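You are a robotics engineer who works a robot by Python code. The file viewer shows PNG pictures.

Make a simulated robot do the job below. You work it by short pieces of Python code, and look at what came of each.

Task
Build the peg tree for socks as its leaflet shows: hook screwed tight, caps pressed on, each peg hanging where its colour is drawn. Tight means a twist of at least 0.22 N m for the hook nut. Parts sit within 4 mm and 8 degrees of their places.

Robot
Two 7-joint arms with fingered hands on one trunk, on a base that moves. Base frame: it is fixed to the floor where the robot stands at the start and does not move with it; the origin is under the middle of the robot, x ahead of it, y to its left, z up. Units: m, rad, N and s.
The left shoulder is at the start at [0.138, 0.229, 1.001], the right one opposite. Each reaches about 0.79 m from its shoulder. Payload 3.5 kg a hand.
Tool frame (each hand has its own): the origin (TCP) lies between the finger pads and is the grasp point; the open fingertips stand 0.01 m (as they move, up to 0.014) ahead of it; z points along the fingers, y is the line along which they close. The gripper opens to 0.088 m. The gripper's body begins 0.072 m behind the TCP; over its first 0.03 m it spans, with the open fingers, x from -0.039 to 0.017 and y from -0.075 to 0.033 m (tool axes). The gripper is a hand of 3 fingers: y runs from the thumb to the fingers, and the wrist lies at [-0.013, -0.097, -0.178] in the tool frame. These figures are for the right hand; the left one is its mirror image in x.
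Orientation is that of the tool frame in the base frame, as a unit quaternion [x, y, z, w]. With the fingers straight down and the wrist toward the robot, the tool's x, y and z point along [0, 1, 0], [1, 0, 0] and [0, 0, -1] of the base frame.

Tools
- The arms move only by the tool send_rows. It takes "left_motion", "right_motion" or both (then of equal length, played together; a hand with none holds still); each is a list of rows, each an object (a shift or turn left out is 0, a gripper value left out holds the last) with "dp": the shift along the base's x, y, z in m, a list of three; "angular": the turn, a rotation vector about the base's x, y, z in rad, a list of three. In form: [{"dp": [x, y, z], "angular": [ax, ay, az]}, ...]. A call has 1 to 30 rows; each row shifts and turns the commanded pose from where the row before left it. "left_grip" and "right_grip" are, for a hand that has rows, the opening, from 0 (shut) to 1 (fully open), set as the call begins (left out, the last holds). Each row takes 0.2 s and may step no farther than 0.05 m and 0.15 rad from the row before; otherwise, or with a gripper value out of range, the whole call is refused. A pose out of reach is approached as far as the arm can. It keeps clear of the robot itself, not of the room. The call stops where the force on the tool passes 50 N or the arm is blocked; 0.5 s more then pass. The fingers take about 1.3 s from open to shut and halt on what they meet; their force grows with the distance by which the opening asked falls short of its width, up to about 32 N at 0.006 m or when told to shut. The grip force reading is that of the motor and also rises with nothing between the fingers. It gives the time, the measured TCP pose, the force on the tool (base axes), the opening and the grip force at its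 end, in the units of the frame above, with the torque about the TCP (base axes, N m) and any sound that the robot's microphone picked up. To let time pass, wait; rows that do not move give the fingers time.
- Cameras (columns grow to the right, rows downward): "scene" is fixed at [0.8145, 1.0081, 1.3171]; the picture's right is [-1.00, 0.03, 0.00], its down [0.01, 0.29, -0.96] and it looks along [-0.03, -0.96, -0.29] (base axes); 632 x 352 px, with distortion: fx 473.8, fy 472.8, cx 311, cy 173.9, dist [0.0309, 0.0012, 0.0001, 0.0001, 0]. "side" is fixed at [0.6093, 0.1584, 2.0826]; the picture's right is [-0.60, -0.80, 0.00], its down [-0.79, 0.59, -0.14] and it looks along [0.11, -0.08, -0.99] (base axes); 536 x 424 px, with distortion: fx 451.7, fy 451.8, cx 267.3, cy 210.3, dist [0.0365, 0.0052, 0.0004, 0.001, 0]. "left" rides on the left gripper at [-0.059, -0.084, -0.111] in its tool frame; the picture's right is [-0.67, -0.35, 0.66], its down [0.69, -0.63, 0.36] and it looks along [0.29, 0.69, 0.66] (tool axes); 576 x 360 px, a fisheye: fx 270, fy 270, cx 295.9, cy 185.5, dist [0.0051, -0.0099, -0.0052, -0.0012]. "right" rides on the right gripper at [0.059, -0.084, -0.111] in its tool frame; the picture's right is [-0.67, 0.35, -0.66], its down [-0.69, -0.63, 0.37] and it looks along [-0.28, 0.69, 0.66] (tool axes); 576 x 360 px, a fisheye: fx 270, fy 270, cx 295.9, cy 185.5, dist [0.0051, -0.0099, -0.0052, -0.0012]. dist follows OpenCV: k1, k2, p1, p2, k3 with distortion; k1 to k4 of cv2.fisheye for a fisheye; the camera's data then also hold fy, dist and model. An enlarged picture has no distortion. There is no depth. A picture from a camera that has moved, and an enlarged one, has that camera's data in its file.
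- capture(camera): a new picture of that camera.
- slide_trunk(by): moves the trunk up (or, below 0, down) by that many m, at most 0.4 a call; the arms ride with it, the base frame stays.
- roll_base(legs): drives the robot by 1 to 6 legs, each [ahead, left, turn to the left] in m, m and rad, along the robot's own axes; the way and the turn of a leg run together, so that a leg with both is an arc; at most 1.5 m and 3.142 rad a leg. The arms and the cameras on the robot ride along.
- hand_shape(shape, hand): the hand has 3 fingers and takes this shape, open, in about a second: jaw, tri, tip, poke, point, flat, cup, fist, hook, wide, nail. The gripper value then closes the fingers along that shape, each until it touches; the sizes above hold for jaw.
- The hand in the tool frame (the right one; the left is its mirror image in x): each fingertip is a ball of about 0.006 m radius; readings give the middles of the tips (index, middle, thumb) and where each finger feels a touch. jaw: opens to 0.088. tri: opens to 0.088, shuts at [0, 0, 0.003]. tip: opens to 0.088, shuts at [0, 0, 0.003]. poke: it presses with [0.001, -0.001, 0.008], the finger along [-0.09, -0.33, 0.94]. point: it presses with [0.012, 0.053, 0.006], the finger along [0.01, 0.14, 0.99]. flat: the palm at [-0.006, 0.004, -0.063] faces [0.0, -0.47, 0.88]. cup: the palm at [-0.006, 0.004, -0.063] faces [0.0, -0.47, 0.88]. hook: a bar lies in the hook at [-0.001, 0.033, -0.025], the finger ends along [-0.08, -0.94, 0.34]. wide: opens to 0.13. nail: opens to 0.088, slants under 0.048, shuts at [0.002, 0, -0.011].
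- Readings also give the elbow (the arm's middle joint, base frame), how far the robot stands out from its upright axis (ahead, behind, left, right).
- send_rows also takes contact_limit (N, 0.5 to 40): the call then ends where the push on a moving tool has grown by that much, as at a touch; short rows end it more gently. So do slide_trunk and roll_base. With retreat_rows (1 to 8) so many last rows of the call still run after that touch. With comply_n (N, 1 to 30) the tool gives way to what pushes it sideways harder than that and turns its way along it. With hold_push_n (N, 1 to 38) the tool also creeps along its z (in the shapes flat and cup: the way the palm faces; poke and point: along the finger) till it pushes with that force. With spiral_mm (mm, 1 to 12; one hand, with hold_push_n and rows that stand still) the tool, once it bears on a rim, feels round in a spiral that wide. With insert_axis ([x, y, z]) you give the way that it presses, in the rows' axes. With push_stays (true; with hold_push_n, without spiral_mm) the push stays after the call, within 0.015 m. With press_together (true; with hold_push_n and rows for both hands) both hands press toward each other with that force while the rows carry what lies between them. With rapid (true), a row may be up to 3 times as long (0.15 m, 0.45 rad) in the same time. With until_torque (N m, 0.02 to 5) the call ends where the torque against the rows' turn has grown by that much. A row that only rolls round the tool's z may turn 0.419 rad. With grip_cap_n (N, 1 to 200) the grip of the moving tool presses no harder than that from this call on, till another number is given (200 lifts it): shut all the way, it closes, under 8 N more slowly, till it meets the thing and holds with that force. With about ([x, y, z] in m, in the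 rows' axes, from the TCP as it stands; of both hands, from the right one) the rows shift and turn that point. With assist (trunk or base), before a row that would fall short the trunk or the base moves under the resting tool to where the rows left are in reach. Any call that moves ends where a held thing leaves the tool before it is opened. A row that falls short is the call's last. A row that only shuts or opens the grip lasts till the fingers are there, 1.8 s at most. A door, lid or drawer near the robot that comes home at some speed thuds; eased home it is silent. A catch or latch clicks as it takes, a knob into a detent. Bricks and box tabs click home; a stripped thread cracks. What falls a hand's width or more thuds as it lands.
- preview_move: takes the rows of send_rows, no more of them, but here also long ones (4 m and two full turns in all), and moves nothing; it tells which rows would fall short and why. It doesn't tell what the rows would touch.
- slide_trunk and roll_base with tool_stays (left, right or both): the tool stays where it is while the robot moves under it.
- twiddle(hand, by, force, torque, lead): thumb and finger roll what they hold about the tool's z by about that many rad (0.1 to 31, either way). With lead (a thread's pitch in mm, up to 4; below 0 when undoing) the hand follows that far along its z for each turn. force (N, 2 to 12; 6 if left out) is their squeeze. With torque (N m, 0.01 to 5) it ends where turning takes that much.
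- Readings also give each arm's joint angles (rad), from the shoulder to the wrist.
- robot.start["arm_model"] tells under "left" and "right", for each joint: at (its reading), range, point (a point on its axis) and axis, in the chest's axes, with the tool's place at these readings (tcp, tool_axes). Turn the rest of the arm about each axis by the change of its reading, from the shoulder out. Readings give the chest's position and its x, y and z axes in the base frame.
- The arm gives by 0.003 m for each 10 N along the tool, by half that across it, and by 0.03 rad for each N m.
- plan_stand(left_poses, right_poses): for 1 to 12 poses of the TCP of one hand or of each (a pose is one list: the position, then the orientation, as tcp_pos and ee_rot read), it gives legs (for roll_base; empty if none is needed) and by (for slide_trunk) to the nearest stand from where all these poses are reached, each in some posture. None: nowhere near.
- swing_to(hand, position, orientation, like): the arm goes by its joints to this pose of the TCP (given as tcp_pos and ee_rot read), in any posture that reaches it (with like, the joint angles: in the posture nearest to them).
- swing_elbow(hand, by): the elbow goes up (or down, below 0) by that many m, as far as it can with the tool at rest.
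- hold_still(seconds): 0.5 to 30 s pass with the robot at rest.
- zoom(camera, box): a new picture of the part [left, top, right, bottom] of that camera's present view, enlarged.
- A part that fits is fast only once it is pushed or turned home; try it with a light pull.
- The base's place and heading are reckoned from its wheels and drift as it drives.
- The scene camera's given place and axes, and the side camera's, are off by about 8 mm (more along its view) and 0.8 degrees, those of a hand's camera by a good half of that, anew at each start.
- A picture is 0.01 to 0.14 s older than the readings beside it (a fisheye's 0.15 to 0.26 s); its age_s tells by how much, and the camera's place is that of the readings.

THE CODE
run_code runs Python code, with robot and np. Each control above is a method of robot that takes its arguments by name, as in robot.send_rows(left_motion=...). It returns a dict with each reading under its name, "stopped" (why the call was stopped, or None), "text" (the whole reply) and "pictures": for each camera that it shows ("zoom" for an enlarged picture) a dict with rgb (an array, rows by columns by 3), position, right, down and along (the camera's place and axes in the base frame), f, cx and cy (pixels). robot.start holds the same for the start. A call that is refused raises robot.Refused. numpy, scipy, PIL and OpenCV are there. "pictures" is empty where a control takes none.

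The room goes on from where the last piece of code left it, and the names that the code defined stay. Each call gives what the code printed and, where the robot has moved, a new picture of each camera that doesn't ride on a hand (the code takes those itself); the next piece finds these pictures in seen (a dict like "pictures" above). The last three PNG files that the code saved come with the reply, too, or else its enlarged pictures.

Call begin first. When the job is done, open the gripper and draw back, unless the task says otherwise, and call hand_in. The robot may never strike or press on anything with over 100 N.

Request:
begin()

```text
The code runs in /workdir/runs/start0.
clock: 0.0
left_tcp_pos: [0.4657, 0.1568, 1.1645]
left_ee_rot: [0.707, 0.707, 0.0, 0.0]
left_force: [-0.2, -0.3, -0.1]
left_ft_torque: [0.0, 0.02, -0.01]
left_grip_width: 0.0876
left_gripper_force: 0.0
left_shape: jaw
left_fingertips: [[-0.0055, 0.0491, 0.002], [0.0093, 0.0497, 0.003], [-0.0002, -0.05, 0.0008]]
left_joint angles: [2.695, 1.29, -1.264, 1.775, 2.641, -2.286, 1.939]
left_elbow: [0.2911, 0.4025, 1.1952]
right_tcp_pos: [0.3776, -0.1463, 1.2047]
right_ee_rot: [0.707, 0.707, 0.0, -0.001]
right_force: [-0.5, 0.6, 0.1]
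right_ft_torque: [0.01, 0.0, 0.03]
right_grip_width: 0.0874
right_gripper_force: 0.1
right_shape: jaw
right_fingertips: [[0.0054, 0.0494, 0.0021], [-0.0097, 0.0499, 0.003], [0.0003, -0.0504, 0.001]]
right_joint angles: [2.948, 1.279, -1.302, 1.792, -2.11, 2.491, -2.899]
right_elbow: [0.25, -0.3958, 1.2243]
trunk travel left (down, up): [-0.079, 0.376]
robot x, y, heading: [-0.0021, -0.0028, 0.006]
stands out: [0.53, 0.244, 0.471, 0.465]
chest position: [0.0823, 0.0002, 0.9836]
chest axes: [[0.9311, 0.0, -0.3647], [0.0, 1.0, 0.0], [0.3647, 0.0, 0.9311]]
at 0 s; pictures: scene, side
```

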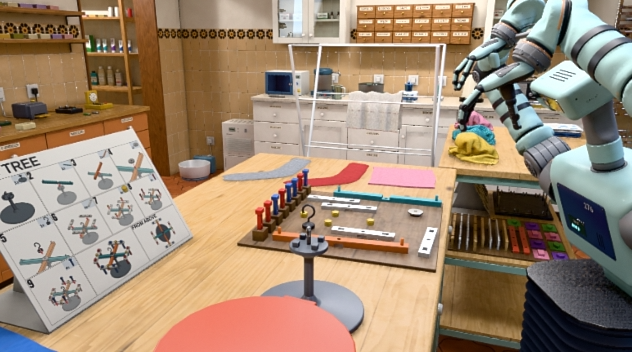

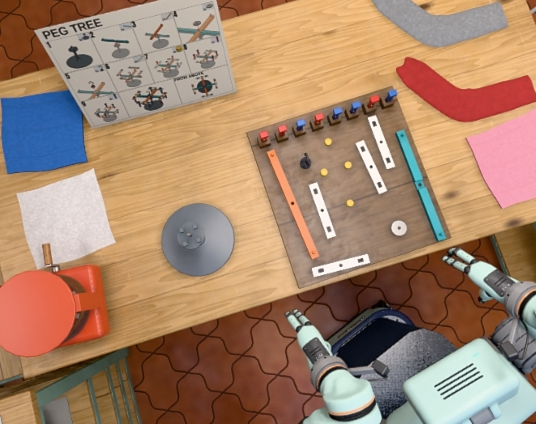

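```python
from PIL import Image
import json
print(robot.start.keys())
def save(p,name):
    Image.fromarray(np.asarray(p['rgb']).astype(np.uint8)).save(name)
r=robot.zoom(camera='side',box=[30,0,240,130]);save(r['pictures']['zoom'],'a.png')
print(r['pictures']['zoom']['rgb'].shape)
r=robot.zoom(camera='scene',box=[0,120,200,340]);save(r['pictures']['zoom'],'b.png')
r=robot.zoom(camera='side',box=[240,80,460,295]);save(r['pictures']['zoom'],'c.png')
print({k:v for k,v in r['pictures']['zoom'].items() if k!='rgb'})
print(robot.start['arm_model'])
```

```text
dict_keys(['stopped', 'text', 'clock', 'left_tcp_pos', 'left_ee_rot', 'left_force', 'left_ft_torque', 'left_grip_width', 'left_gripper_force', 'left_shape', 'left_fingertips', 'left_joint angles', 'left_elbow', 'right_tcp_pos', 'right_ee_rot', 'right_force', 'right_ft_torque', 'right_grip_width', 'right_gripper_force', 'right_shape', 'right_fingertips', 'right_joint angles', 'right_elbow', 'trunk travel left (down, up)', 'robot x, y, heading', 'stands out', 'chest position', 'chest axes', 'pictures', 'arm_model'])
(421, 536, 3)
{'position': array([0.6093, 0.1584, 2.0826]), 'right': array([-0.6004, -0.7997,  0.    ]), 'down': array([-0.792 ,  0.5946, -0.1387]), 'along': array([ 0.1109, -0.0833, -0.9903]), 'f': 887.0, 'cx': 107.0, 'cy': 255.0, 'age_s': 0.042}
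{'left': {'at': [2.69479, 1.2898, -1.26414, 1.775, 2.64138, -2.28586, 1.93889], 'range': [[-1.15192, 2.96706], [-0.40143, 2.56563], [-2.56563, 2.56563], [0.03491, 2.51327], [-2.86234, 2.86234], [-2.86234, 2.86234], [-3.00197, 3.00197]], 'point': [[0.0358, 0.173, 0.0001], [0.0442, 0.2292, 0.0364], [0.0654, 0.2881, 0.1015], [0.1168, 0.4039, 0.2724], [0.1257, 0.3386, 0.3421], [0.1296, 0.17, 0.4387], [0.1766, 0.1699, 0.41]], 'axis': [[0.0012, -0.9553, -0.2956], [-0.9035, -0.1277, 0.4091], [-0.2342, -0.6523, -0.7209], [0.9697, -0.1038, -0.2211], [-0.0205, 0.8675, -0.497], [-0.8482, 0.3108, -0.429], [-0.8533, 0.0002, 0.5214]], 'slides': [False, False, False, False, False, False, False], 'tcp': [0.2851, 0.1572, 0.309], 'tool_axes': [[-0.0004, 1.0, -0.0011], [0.9299, 0.0008, 0.3677], [0.3677, -0.0009, -0.9299]]}, 'right': {'at': [2.94716, 1.27968, -1.30254, 1.79245, -2.1094, 2.49093, -2.89829], 'range': [[-1.15192, 2.96706], [-0.40143, 2.56563], [-2.56563, 2.56563], [0.03491, 2.51327], [-2.86234, 2.86234], [-2.86234, 2.86234], [-3.00197, 3.00197]], 'point': [[0.0358, -0.173, 0.0001], [0.0395, -0.2288, 0.0378], [0.0489, -0.2859, 0.1072], [0.0678, -0.3971, 0.2876], [0.0584, -0.3294, 0.355], [0.0334, -0.1582, 0.4436], [0.0803, -0.1582, 0.4149]], 'axis': [[-0.0012, -0.9554, 0.2955], [0.9819, -0.0571, -0.1806], [0.1046, -0.6317, 0.7681], [-0.9886, -0.1499, 0.0113], [-0.1283, 0.8808, 0.4557], [0.3167, 0.841, -0.4387], [0.8528, 0.0011, -0.5223]], 'slides': [False, False, False, False, False, False, False], 'tcp': [0.1887, -0.1453, 0.3137], 'tool_axes': [[-0.001, 1.0, 0.0005], [0.9303, 0.0008, 0.3667], [0.3667, 0.0008, -0.9303]]}}
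at 0 s; pictures: a.png, b.png, c.png
```

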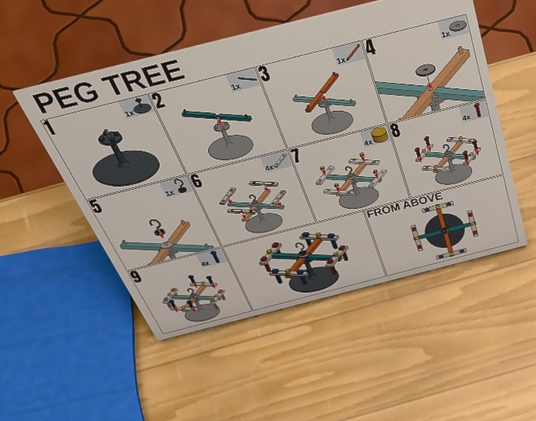

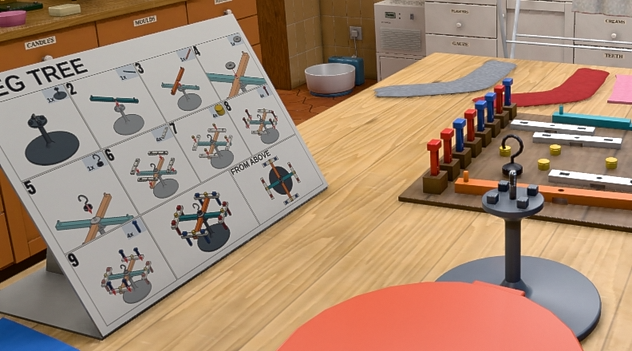

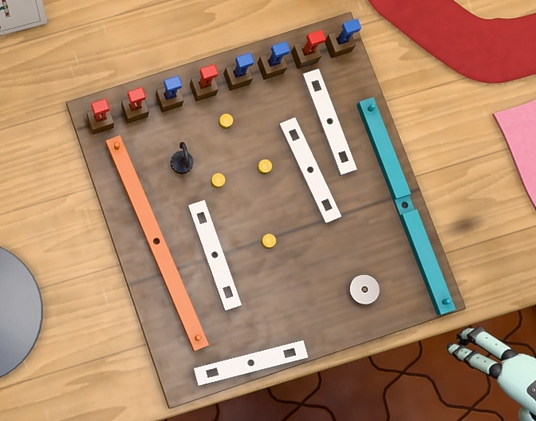

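```python
def zs(cam,box,name,scale=1.5):
    r=robot.zoom(camera=cam,box=box);p=r['pictures']['zoom']
    im=Image.fromarray(np.asarray(p['rgb']).astype(np.uint8))
    if scale!=1: im=im.resize((int(im.width*scale),int(im.height*scale)),Image.LANCZOS)
    im.save(name);return p
zs('side',[55,20,145,85],'a.png',2)
zs('side',[135,0,225,70],'b.png',2)
zs('side',[70,60,160,125],'c.png',2)
```

```text
at 0 s; pictures: a.png, b.png, c.png
```

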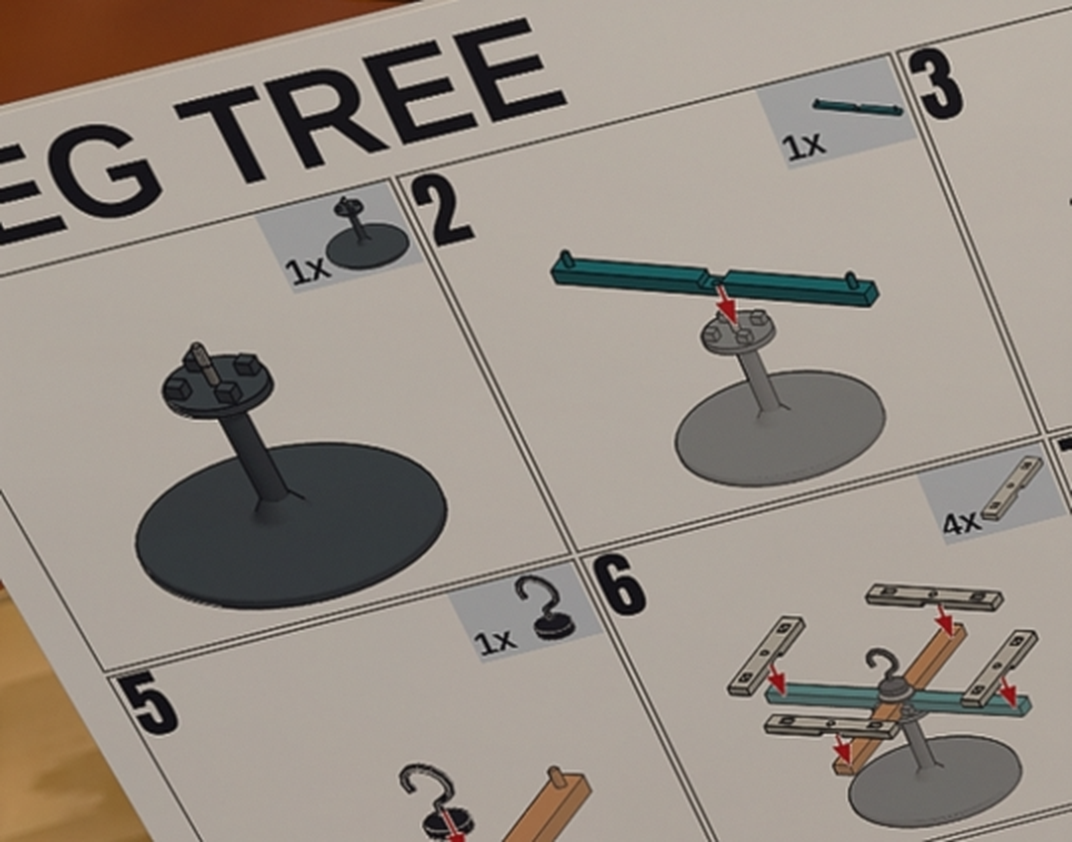

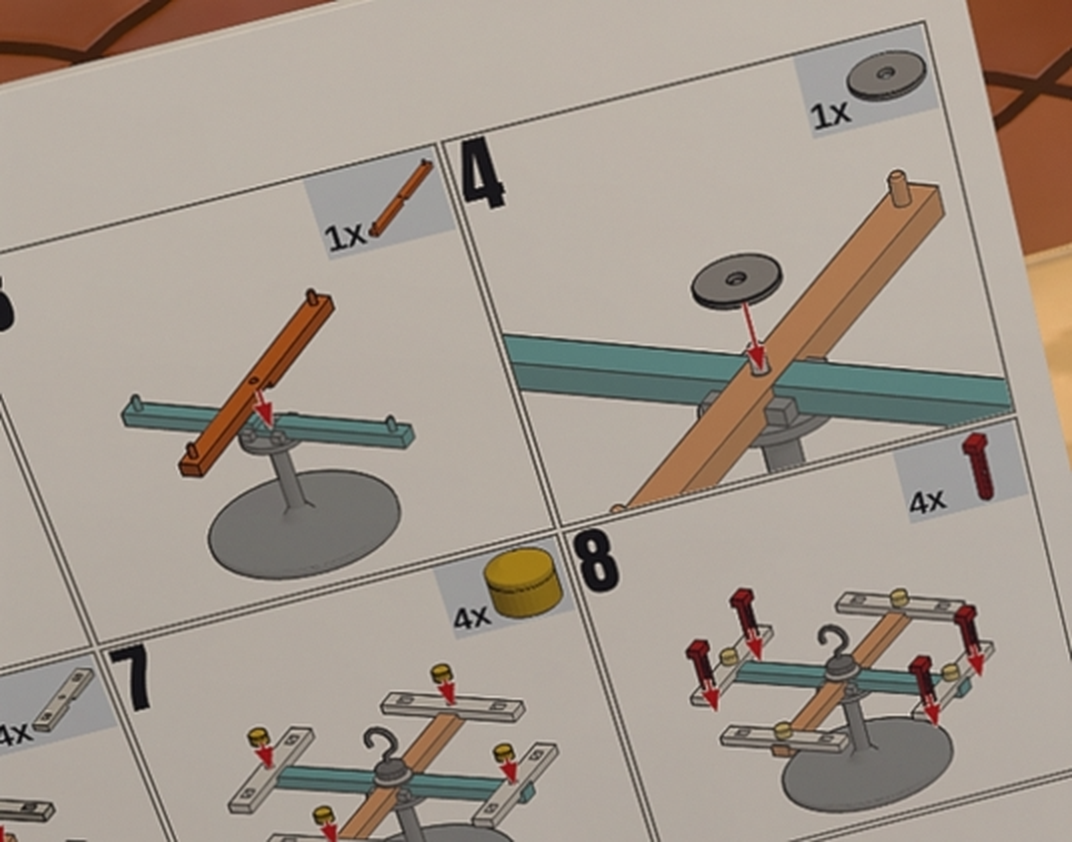

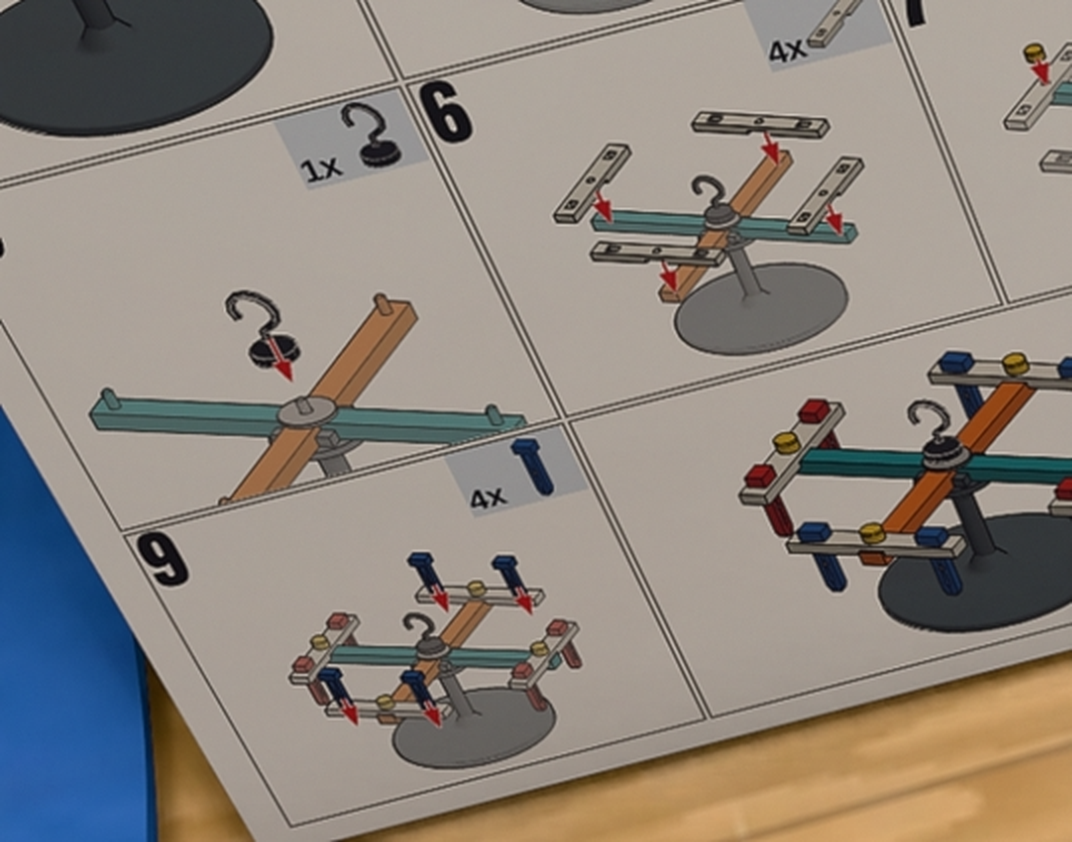

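```python
zs('side',[110,60,199,125],'a.png',2)
zs('side',[165,45,240,105],'b.png',2)
zs('scene',[85,205,190,295],'c.png',2)
```

```text
at 0 s; pictures: a.png, b.png, c.png
```

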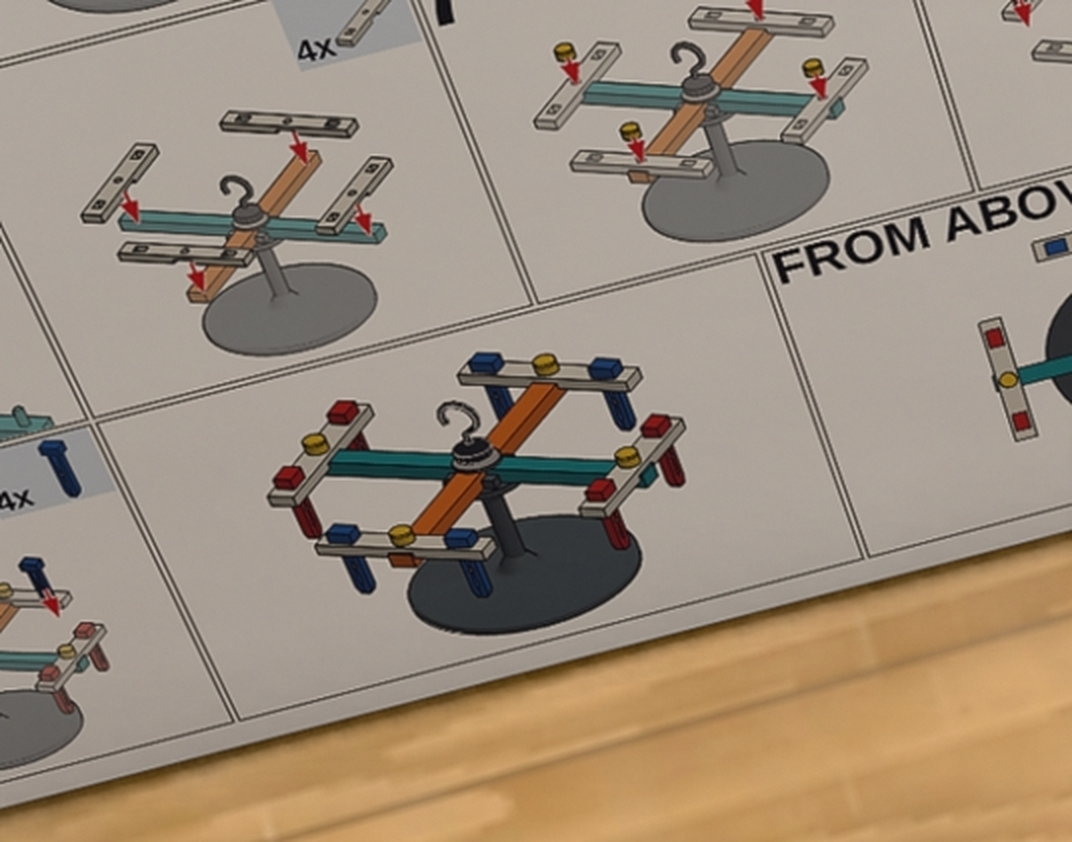

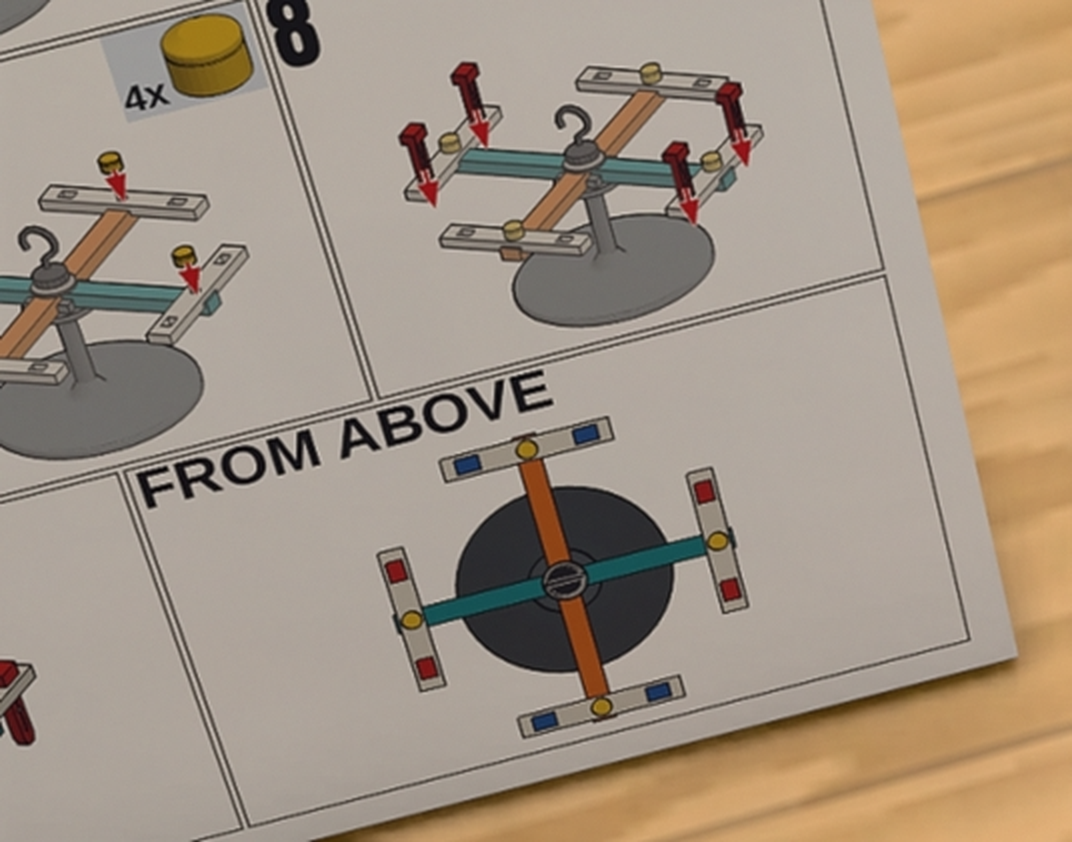

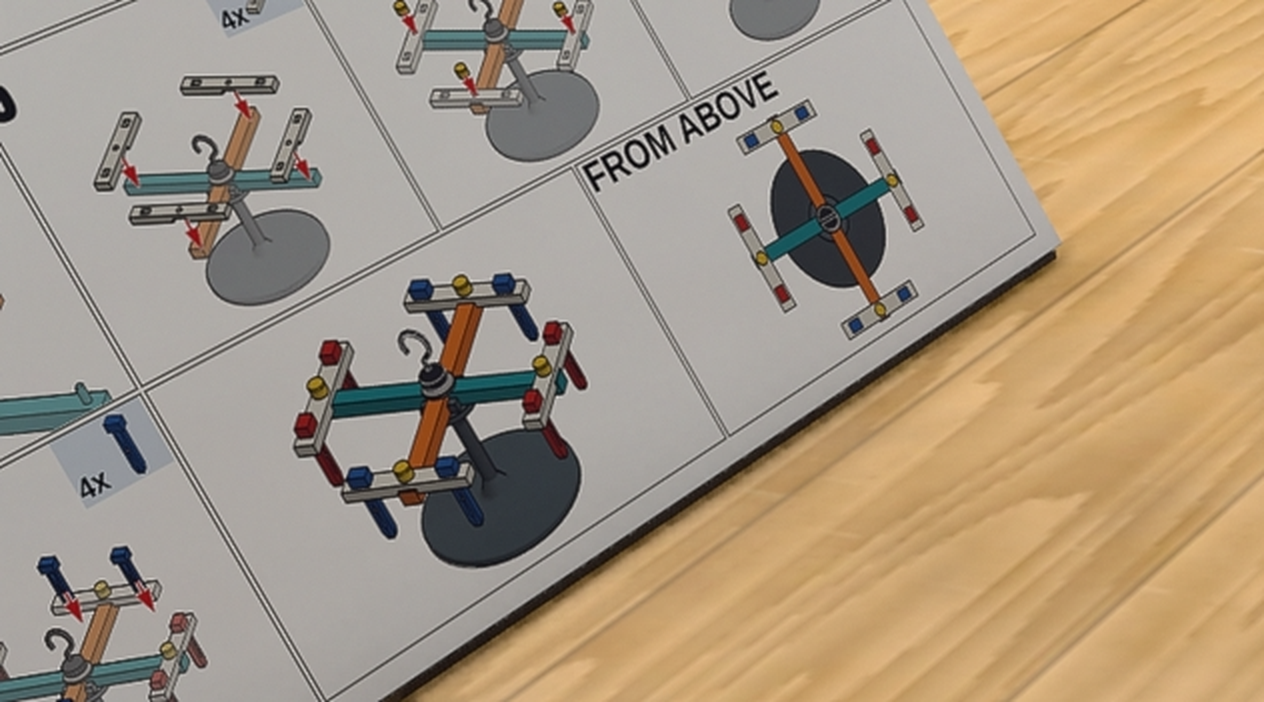

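```python
zs('scene',[230,160,340,260],'a.png',2)
zs('scene',[335,180,445,275],'b.png',2)
zs('scene',[255,215,365,325],'c.png',2)
```

```text
at 0 s; pictures: a.png, b.png, c.png
```

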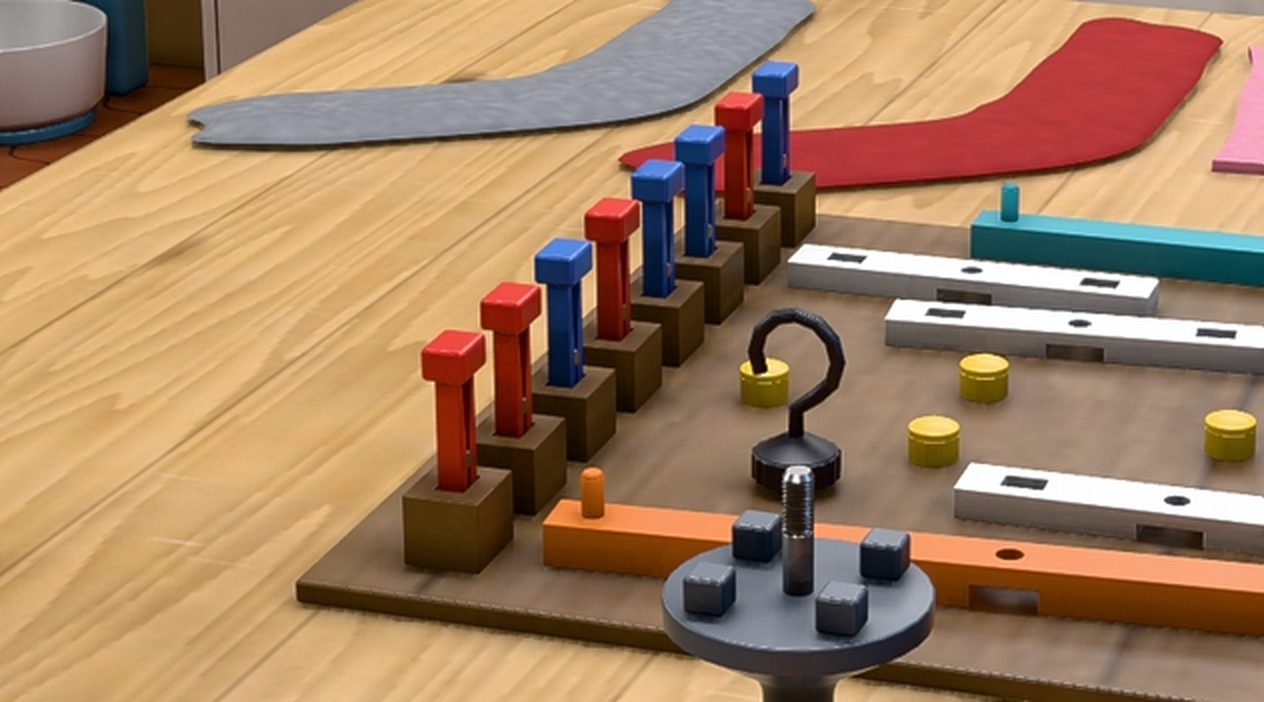

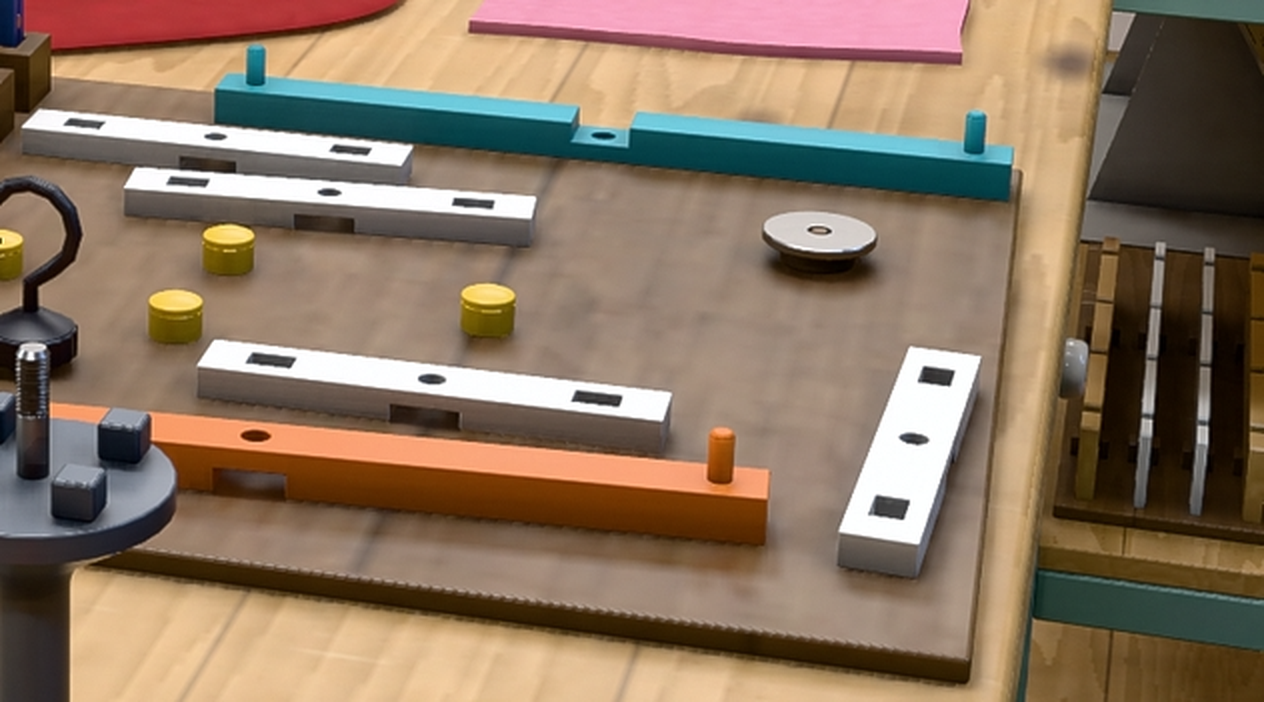

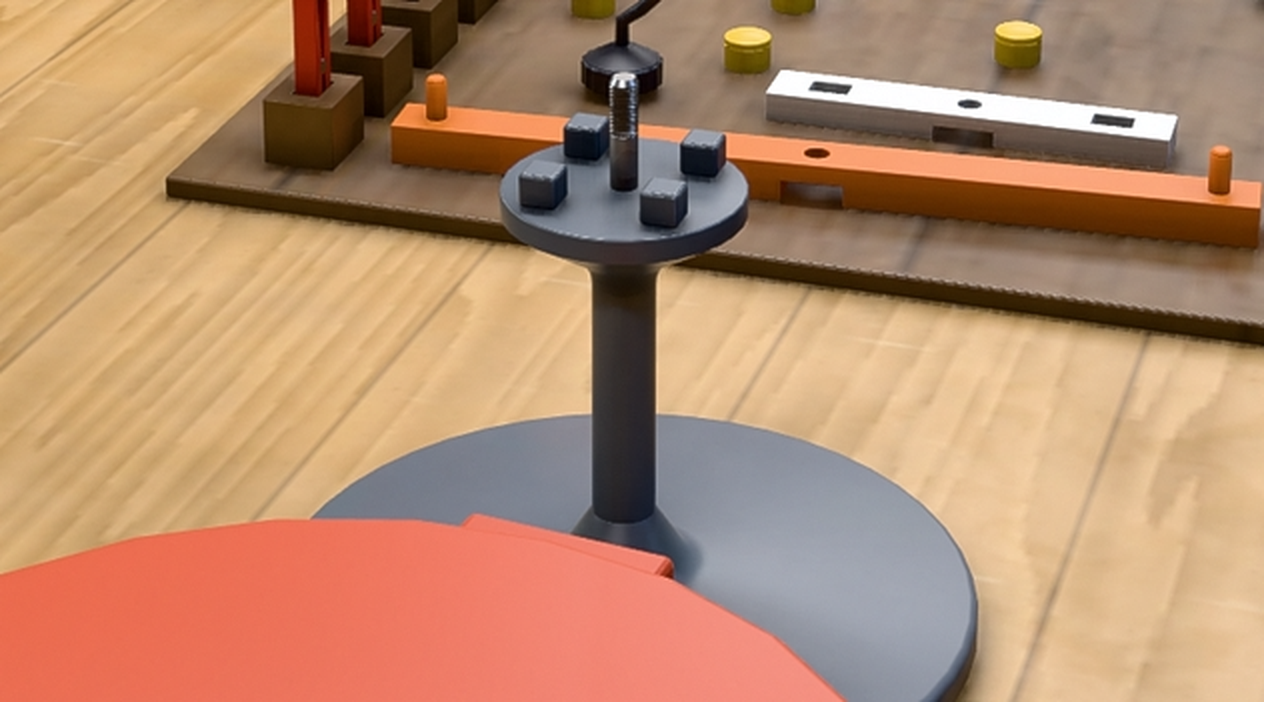

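```python
zs('side',[245,110,345,190],'a.png',2)
zs('side',[335,80,435,190],'b.png',2)
zs('side',[152,195,245,280],'c.png',2)
```

```text
at 0 s; pictures: a.png, b.png, c.png
```

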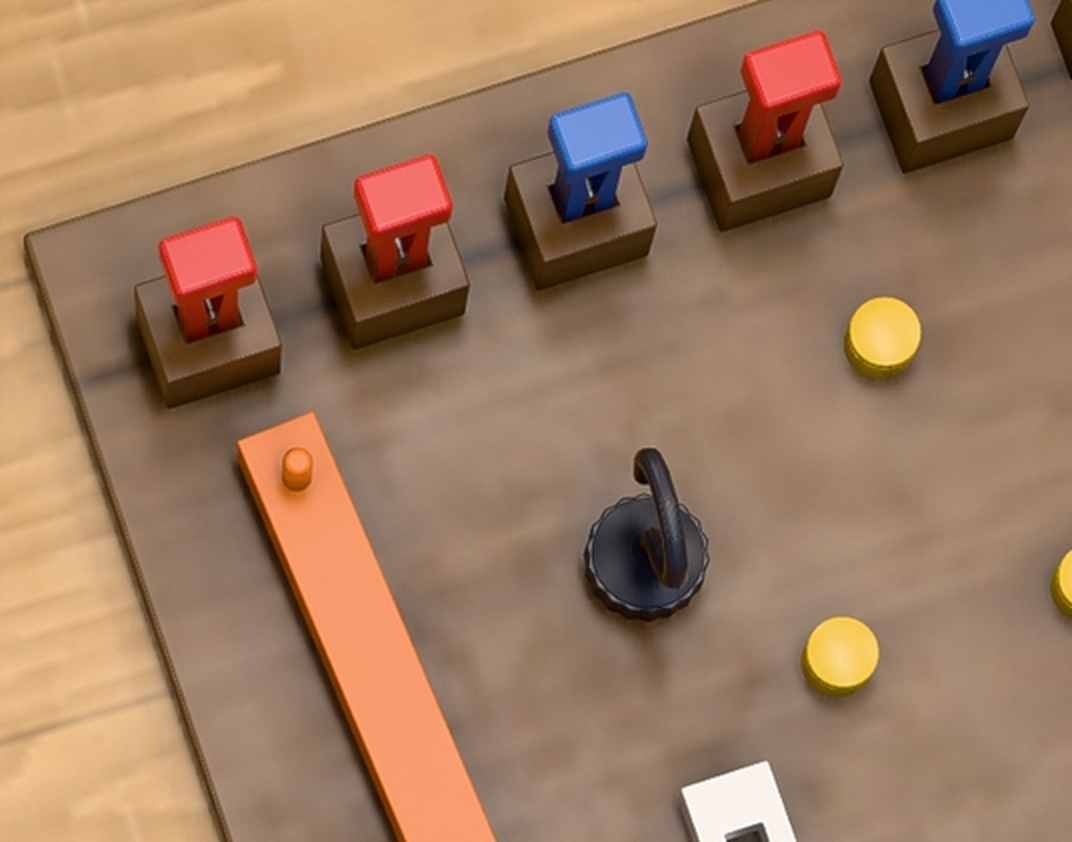

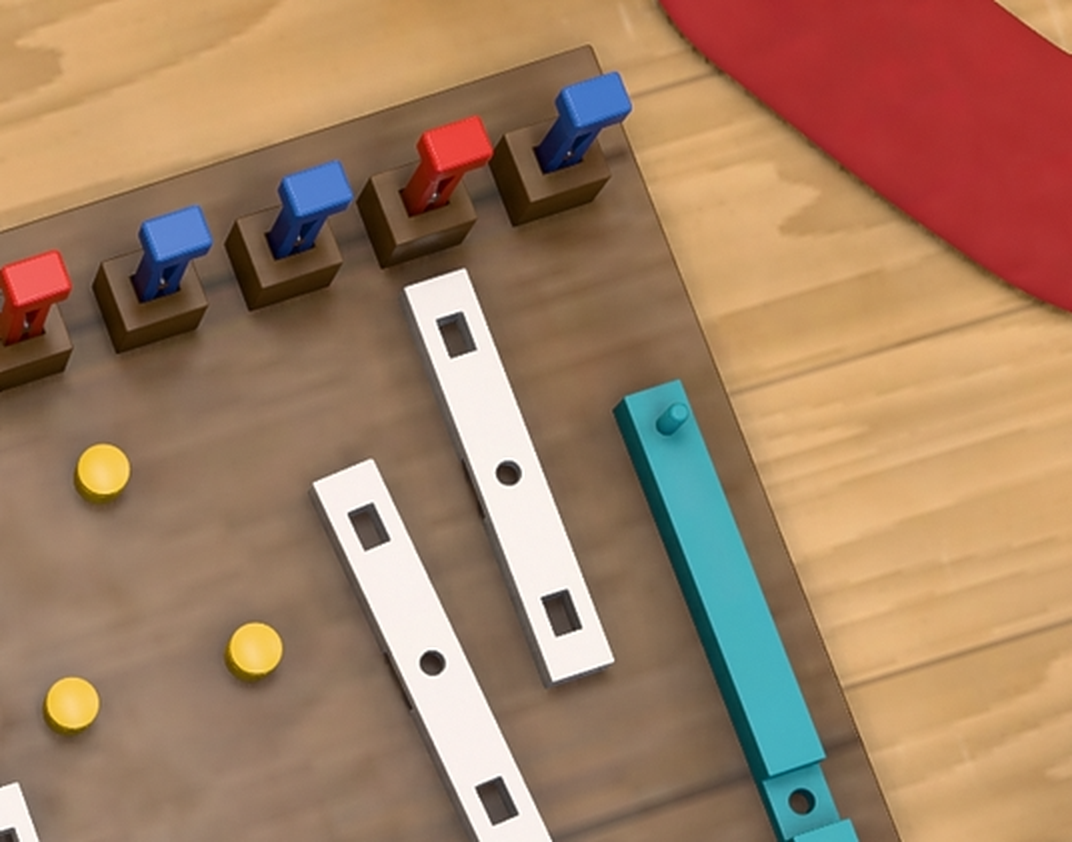

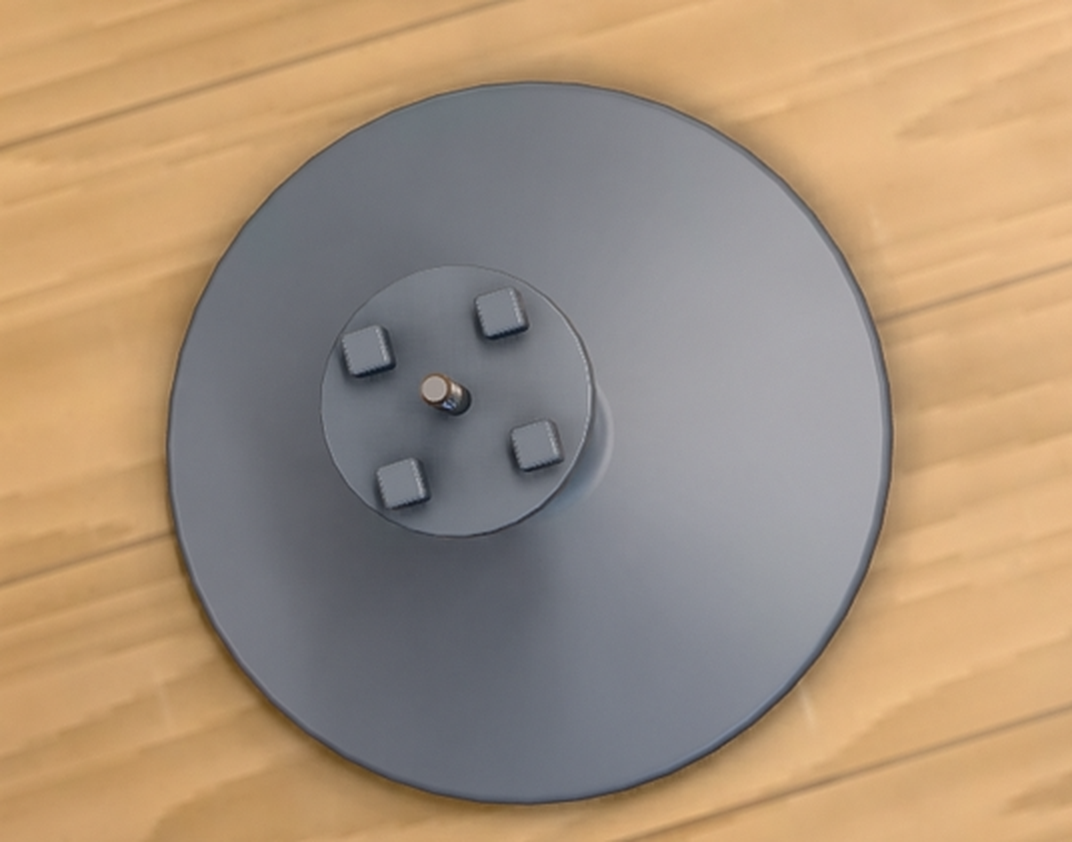

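```python
import cv2
from scipy.spatial.transform import Rotation as Rot
np.set_printoptions(precision=4,suppress=True,linewidth=160)
for c,p in robot.start['pictures'].items(): print(c,{k:v for k,v in p.items() if k!='rgb'})
rl=robot.capture(camera='left');rr=robot.capture(camera='right')
print(rl['text'])
pl=rl['pictures']['left'];pr=rr['pictures']['right']
print({k:v for k,v in pl.items() if k!='rgb'})
save(pl,'a.png');save(pr,'b.png')
z=robot.zoom(camera='left',box=[100,50,300,200]);print({k:v for k,v in z['pictures']['zoom'].items() if k!='rgb'},z['pictures']['zoom']['rgb'].shape)
save(z['pictures']['zoom'],'c.png')
```

```text
scene {'position': array([0.8145, 1.0081, 1.3171]), 'right': array([-0.9995,  0.0311,  0.    ]), 'down': array([ 0.009 ,  0.2891, -0.9572]), 'along': array([-0.0298, -0.9568, -0.2893]), 'f': 473.8, 'cx': 311.0, 'cy': 173.9, 'fy': 472.8, 'dist': array([0.0309, 0.0012, 0.0001, 0.0001, 0.    ]), 'model': 'radial', 'age_s': 0.049}
right {'position': array([ 0.2937, -0.0859,  1.3152]), 'right': array([ 0.3488, -0.6703,  0.655 ]), 'down': array([-0.6312, -0.6846, -0.3644]), 'along': array([ 0.6927, -0.2863, -0.6619]), 'f': 270.0, 'cx': 295.9, 'cy': 185.5, 'fy': 270.0, 'dist': array([ 0.0051, -0.0099, -0.0052, -0.0012]), 'model': 'fisheye', 'age_s': 0.206}
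left {'position': array([0.3819, 0.0975, 1.2748]), 'right': array([-0.3487, -0.6702, -0.6552]), 'down': array([-0.6305,  0.685 , -0.3651]), 'along': array([ 0.6934,  0.2858, -0.6614]), 'f': 270.0, 'cx': 295.9, 'cy': 185.5, 'fy': 270.0, 'dist': array([ 0.0051, -0.0099, -0.0052, -0.0012]), 'model': 'fisheye', 'age_s': 0.189}
side {'position': array([0.6093, 0.1584, 2.0826]), 'right': array([-0.6004, -0.7997,  0.    ]), 'down': array([-0.792 ,  0.5946, -0.1387]), 'along': array([ 0.1109, -0.0833, -0.9903]), 'f': 451.7, 'cx': 267.3, 'cy': 210.3, 'fy': 451.8, 'dist': array([0.0365, 0.0052, 0.0004, 0.001 , 0.    ]), 'model': 'radial', 'age_s': 0.042}
taken
{'position': array([0.3819, 0.0975, 1.2748]), 'right': array([-0.3487, -0.6702, -0.6552]), 'down': array([-0.6305,  0.685 , -0.3651]), 'along': array([ 0.6934,  0.2858, -0.6614]), 'f': 270.0, 'cx': 295.9, 'cy': 185.5, 'fy': 270.0, 'dist': array([ 0.0051, -0.0099, -0.0052, -0.0012]), 'model': 'fisheye', 'age_s': 0.189}
{'position': array([0.3819, 0.0975, 1.2748]), 'right': array([-0.3487, -0.6702, -0.6552]), 'down': array([-0.6305,  0.685 , -0.3651]), 'along': array([ 0.6934,  0.2858, -0.6614]), 'f': 561.9, 'cx': 566.5, 'cy': 465.3, 'age_s': 0.189} (576, 576, 3)
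at 0 s; pictures: a.png, b.png, c.png
```

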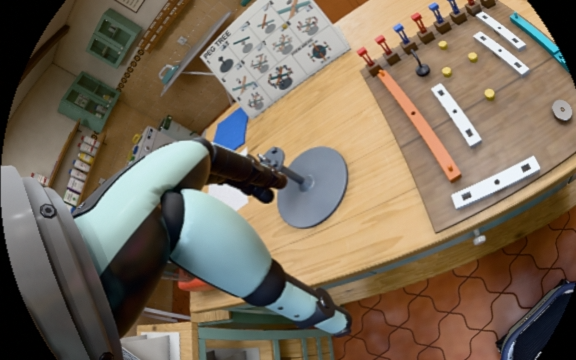

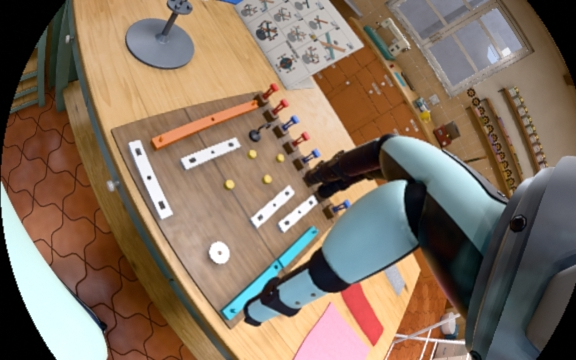

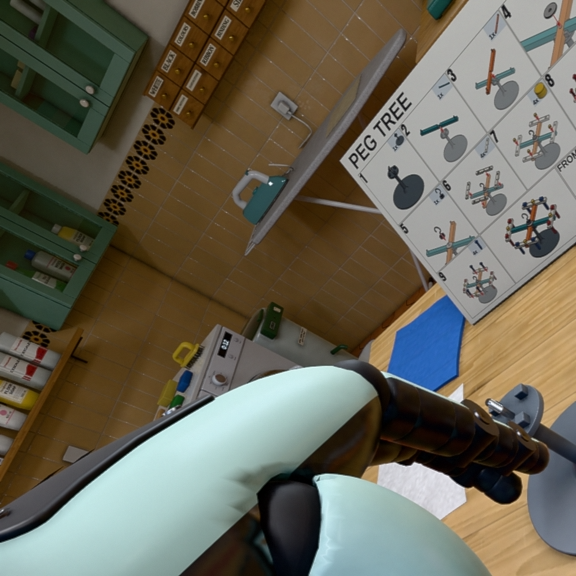

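```python
lib='''
import numpy as np, cv2
from PIL import Image, ImageDraw
from scipy.spatial.transform import Rotation as Rot
def camR(p): return np.array([p['right'],p['down'],p['along']],float).T
def normpt(p,u,v):
    m=p.get('model')
    fy=p.get('fy',p['f'])
    K=np.array([[p['f'],0,p['cx']],[0,fy,p['cy']],[0,0,1.]])
    pt=np.array([[[u,v]]],float)
    if m=='fisheye':
        x=(u-p['cx'])/p['f'];y=(v-p['cy'])/fy;rd=np.hypot(x,y);k=p['dist'];th=rd
        for _ in range(20): th=rd/(1+k[0]*th**2+k[1]*th**4+k[2]*th**6+k[3]*th**8)
        s=np.sin(th)/max(rd,1e-12)
        return np.array([x*s,y*s,np.cos(th)])
    if m=='radial':
        x,y=cv2.undistortPoints(pt,K,np.array(p['dist'],float))[0,0]
    else:
        x=(u-p['cx'])/p['f'];y=(v-p['cy'])/fy
    d=np.array([x,y,1.]);return d/np.linalg.norm(d)
def ray(p,u,v):
    d=camR(p)@normpt(p,u,v)
    return np.array(p['position'],float),d/np.linalg.norm(d)
def proj(p,X):
    X=np.atleast_2d(np.array(X,float))
    c=(X-p['position'])@camR(p)
    m=p.get('model');fy=p.get('fy',p['f'])
    if m=='fisheye':
        r=np.hypot(c[:,0],c[:,1]);th=np.arctan2(r,c[:,2]);k=p['dist']
        rd=th*(1+k[0]*th**2+k[1]*th**4+k[2]*th**6+k[3]*th**8)
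        x=c[:,0]/np.maximum(r,1e-12)*rd;y=c[:,1]/np.maximum(r,1e-12)*rd
    else:
        x=c[:,0]/c[:,2];y=c[:,1]/c[:,2]
        if m=='radial':
            k1,k2,p1,p2,k3=p['dist'];r2=x*x+y*y;g=1+k1*r2+k2*r2*r2+k3*r2**3
            x,y=x*g+2*p1*x*y+p2*(r2+2*x*x),y*g+p1*(r2+2*y*y)+2*p2*x*y
    o=np.stack([x*p['f']+p['cx'],y*fy+p['cy']],1)
    return o[0] if len(o)==1 else o
def onz(p,u,v,z):
    o,d=ray(p,u,v);return o+d*(z-o[2])/d[2]
def tri(rays):
    A=np.zeros((3,3));b=np.zeros(3)
    for o,d in rays:
        M=np.eye(3)-np.outer(d,d);A+=M;b+=M@o
    X=np.linalg.solve(A,b)
    return X,[float(np.linalg.norm(np.cross(X-o,d))) for o,d in rays]
'''
open('lib.py','w').write(lib);exec(lib)
S=robot.start['pictures']
F={'stud':dict(scene=(309,226),side=(187.5,234.5),left=(266,164)),
   'washer':dict(scene=(415.5,211),side=(399,228),left=(562,110),right=(219,252)),
   'cap_a':dict(scene=(370.5,220),side=(350,203),left=(490,93),right=(229,184)),
   'tealhole':dict(scene=(386,197.5),side=(419,184.5),right=(277,267)),
   'orhole':dict(scene=(339,236.5),side=(292,203),left=(414,115),right=(218,120)),
   'w4hole':dict(scene=(428,238.5),side=(341,265),left=(496,181),right=(148,175))}
for k,f in F.items():
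    print(k,tri([ray(S[c],*uv) for c,uv in f.items()]))
    print('   ',tri([ray(S[c],*uv) for c,uv in f.items() if c in('scene','side')]))
```

```text
stud (array([0.7949, 0.2555, 0.9897]), [0.005765407417685431, 0.005616426134456407, 0.008165608479145818])
    (array([0.7968, 0.2562, 0.9967]), [0.0023669718846585745, 0.0023669718846584106])
washer (array([ 0.4943, -0.2087,  0.846 ]), [0.00874809235517993, 0.004511473302841638, 0.002855753027189794, 0.009986737740400759])
    (array([ 0.49  , -0.2059,  0.8403]), [0.0016449667315888534, 0.001644966731588699])
cap_a (array([ 0.6285, -0.1442,  0.8483]), [0.0092807562980881, 0.00422354712727833, 0.00393367509419586, 0.008868226626467619])
    (array([ 0.6248, -0.1414,  0.8419]), [0.0020910988906546967, 0.0020910988906546867])
tealhole (array([ 0.5531, -0.3323,  0.8427]), [0.009249248260816198, 0.005264513570513299, 0.013183164277997171])
    (array([ 0.5501, -0.3283,  0.837 ]), [0.0026881866742492952, 0.002688186674249127])
orhole (array([ 0.7236, -0.0184,  0.8569]), [0.008613164542813474, 0.007354394027607368, 0.0048445502134125875, 0.01849404335864945])
    (array([ 0.7196, -0.0109,  0.8552]), [0.0025616550755967445, 0.0025616550755966365])
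w4hole (array([ 0.5112, -0.0162,  0.85  ]), [0.007250181394663731, 0.0031821046530375566, 0.0026792719926075556, 0.007706495663989751])
    (array([ 0.5067, -0.0154,  0.845 ]), [0.001228522357205598, 0.0012285223572055064])
at 0 s; pictures: none, as the robot has not moved
```

```python
lib2='''
def rect(p,z,x0,x1,y0,y1,res=0.001,grid=0.05,name=None):
    # image up=+x, left=+y
    xs=np.arange(x1,x0,-res);ys=np.arange(y1,y0,-res)
    Y,X=np.meshgrid(ys,xs)
    P=np.stack([X.ravel(),Y.ravel(),np.full(X.size,z)],1)
    uv=proj(p,P).astype(np.float32)
    im=cv2.remap(np.asarray(p['rgb']).astype(np.uint8),uv[:,0].reshape(X.shape),uv[:,1].reshape(X.shape),cv2.INTER_CUBIC)
    im=Image.fromarray(im);d=ImageDraw.Draw(im)
    if grid:
        for x in np.arange(np.ceil(x0/grid)*grid,x1,grid):
            v=(x1-x)/res;d.line([(0,v),(12,v)],fill=(0,0,255));d.text((14,v-5),'%.3f'%x,fill=(0,0,255))
            for y in np.arange(np.ceil(y0/grid)*grid,y1,grid):
                u=(y1-y)/res;d.line([(u-3,v),(u+3,v)],fill=(0,255,0));d.line([(u,v-3),(u,v+3)],fill=(0,255,0))
        for y in np.arange(np.ceil(y0/grid)*grid,y1,grid):
            u=(y1-y)/res;d.line([(u,0),(u,12)],fill=(0,0,255));d.text((u-14,14),'%.3f'%y,fill=(0,0,255))
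    if name: im.save(name)
    return im
'''
open('lib.py','a').write(lib2);exec(lib2)
rect(S['side'],0.835,0.0,1.3,-0.7,0.9,res=0.0015,grid=0.1,name='a.png')
```

```text
at 0 s; pictures: a.png
```

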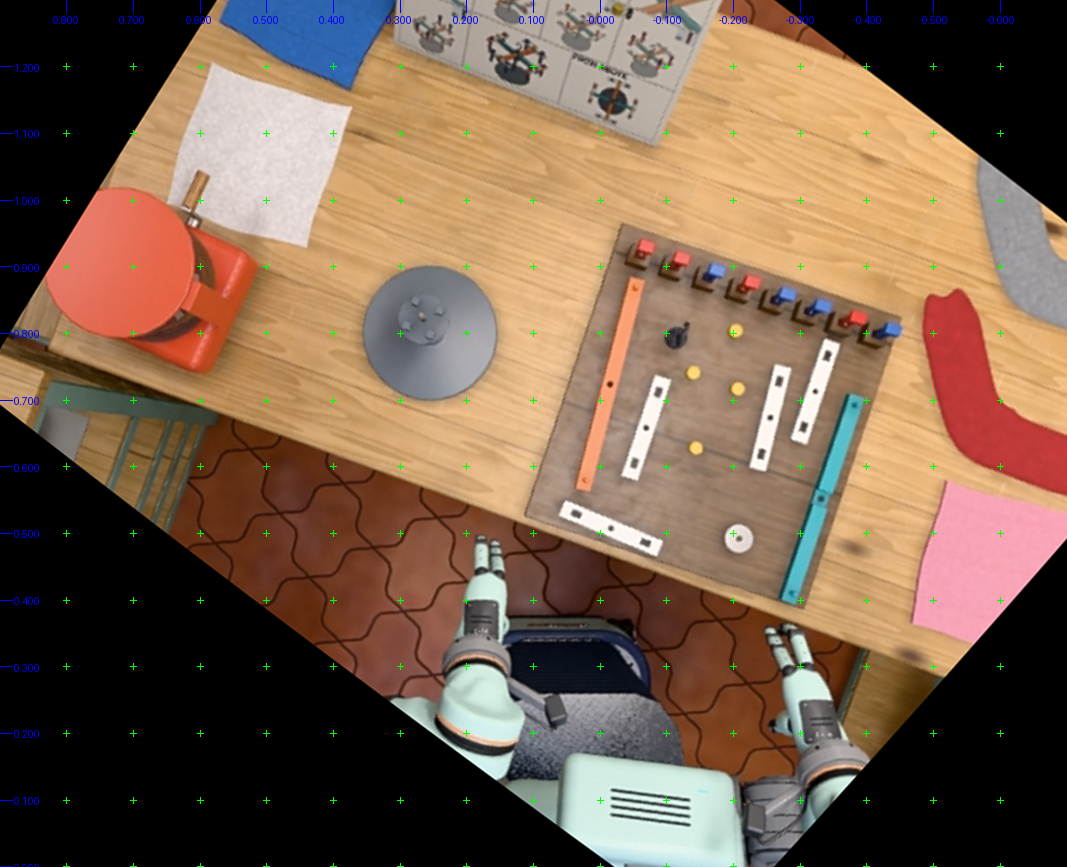

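```python
import time
TH=np.radians(-18.3)
U=np.array([np.cos(TH),np.sin(TH),0]);V=np.array([-np.sin(TH),np.cos(TH),0]);Z=np.array([0,0,1.])
def Rdown(yaw):
    y=np.array([np.cos(yaw),np.sin(yaw),0]);z=np.array([0,0,-1.]);x=np.cross(y,z)
    return Rot.from_matrix(np.array([x,y,z]).T)
def pose(u,v,z,psi):
    return list(u*U+v*V+z*Z)+list(Rdown(TH+np.radians(psi)).as_quat())
for nm,uv,z in [('stand',(187.5,234.5),0.99),('pegL',(263.5,134),0.905),('pegR',(392,93.5),0.905),('teal',(419,184.5),0.845),('washer',(399,228),0.845),('w4',(341,265),0.845),('edge',(300,296),0.83),('edge2',(100,355),0.83),('chair',(130,352),0.8)]:
    P=onz(S['side'],*uv,z);print(nm,P,P@U,P@V)
ps=[pose(0.88,-0.12,0.90,0),pose(0.88,-0.12,0.96,0),pose(0.88,0.23,0.9,0),pose(0.63,-0.14,0.85,90),pose(0.735,0.63,1.05,90),pose(0.82,0.545,1.05,0),pose(0.54,0.545,1.0,0),pose(0.5,0.14,0.845,0),pose(0.53,-0.04,0.845,45)]
print(robot.plan_stand(right_poses=ps))
print(robot.plan_stand(left_poses=ps))
```

```text
stand [0.8004 0.2566 0.99  ] 0.6793600429578579 0.4949606119331814
pegL [ 0.9133 -0.057   0.905 ] 0.8850190238257785 0.23261779725944676
pegR [ 0.7941 -0.4036  0.905 ] 0.8806760675298713 -0.1338812593178486
teal [ 0.5531 -0.3257  0.845 ] 0.6273566762842131 -0.13558821349671168
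washer [ 0.4921 -0.2049  0.845 ] 0.5315227379862247 -0.04008129944648396
w4 [ 0.5079 -0.0157  0.845 ] 0.48710496638822526 0.14457506582910004
edge [0.5078 0.1233 0.83  ] 0.44335881980651476 0.27650043911159455
edge2 [0.7063 0.6421 0.83  ] 0.46896738998134563 0.8313735762263705
chair [0.6659 0.5847 0.8   ] 0.4486334810449684 0.7642236864339931
{'stopped': None, 'text': 'legs: [[0.225, 0.075, 0.0], [0.0, 0.0, 1.047]]\nby: 0.3', 'legs': [[0.225, 0.075, 0.0], [0.0, 0.0, 1.047]], 'by': 0.3, 'pictures': {}}
{'stopped': None, 'text': 'legs: None\nby: None', 'legs': None, 'by': None, 'pictures': {}}
at 0 s; pictures: scene, side
```

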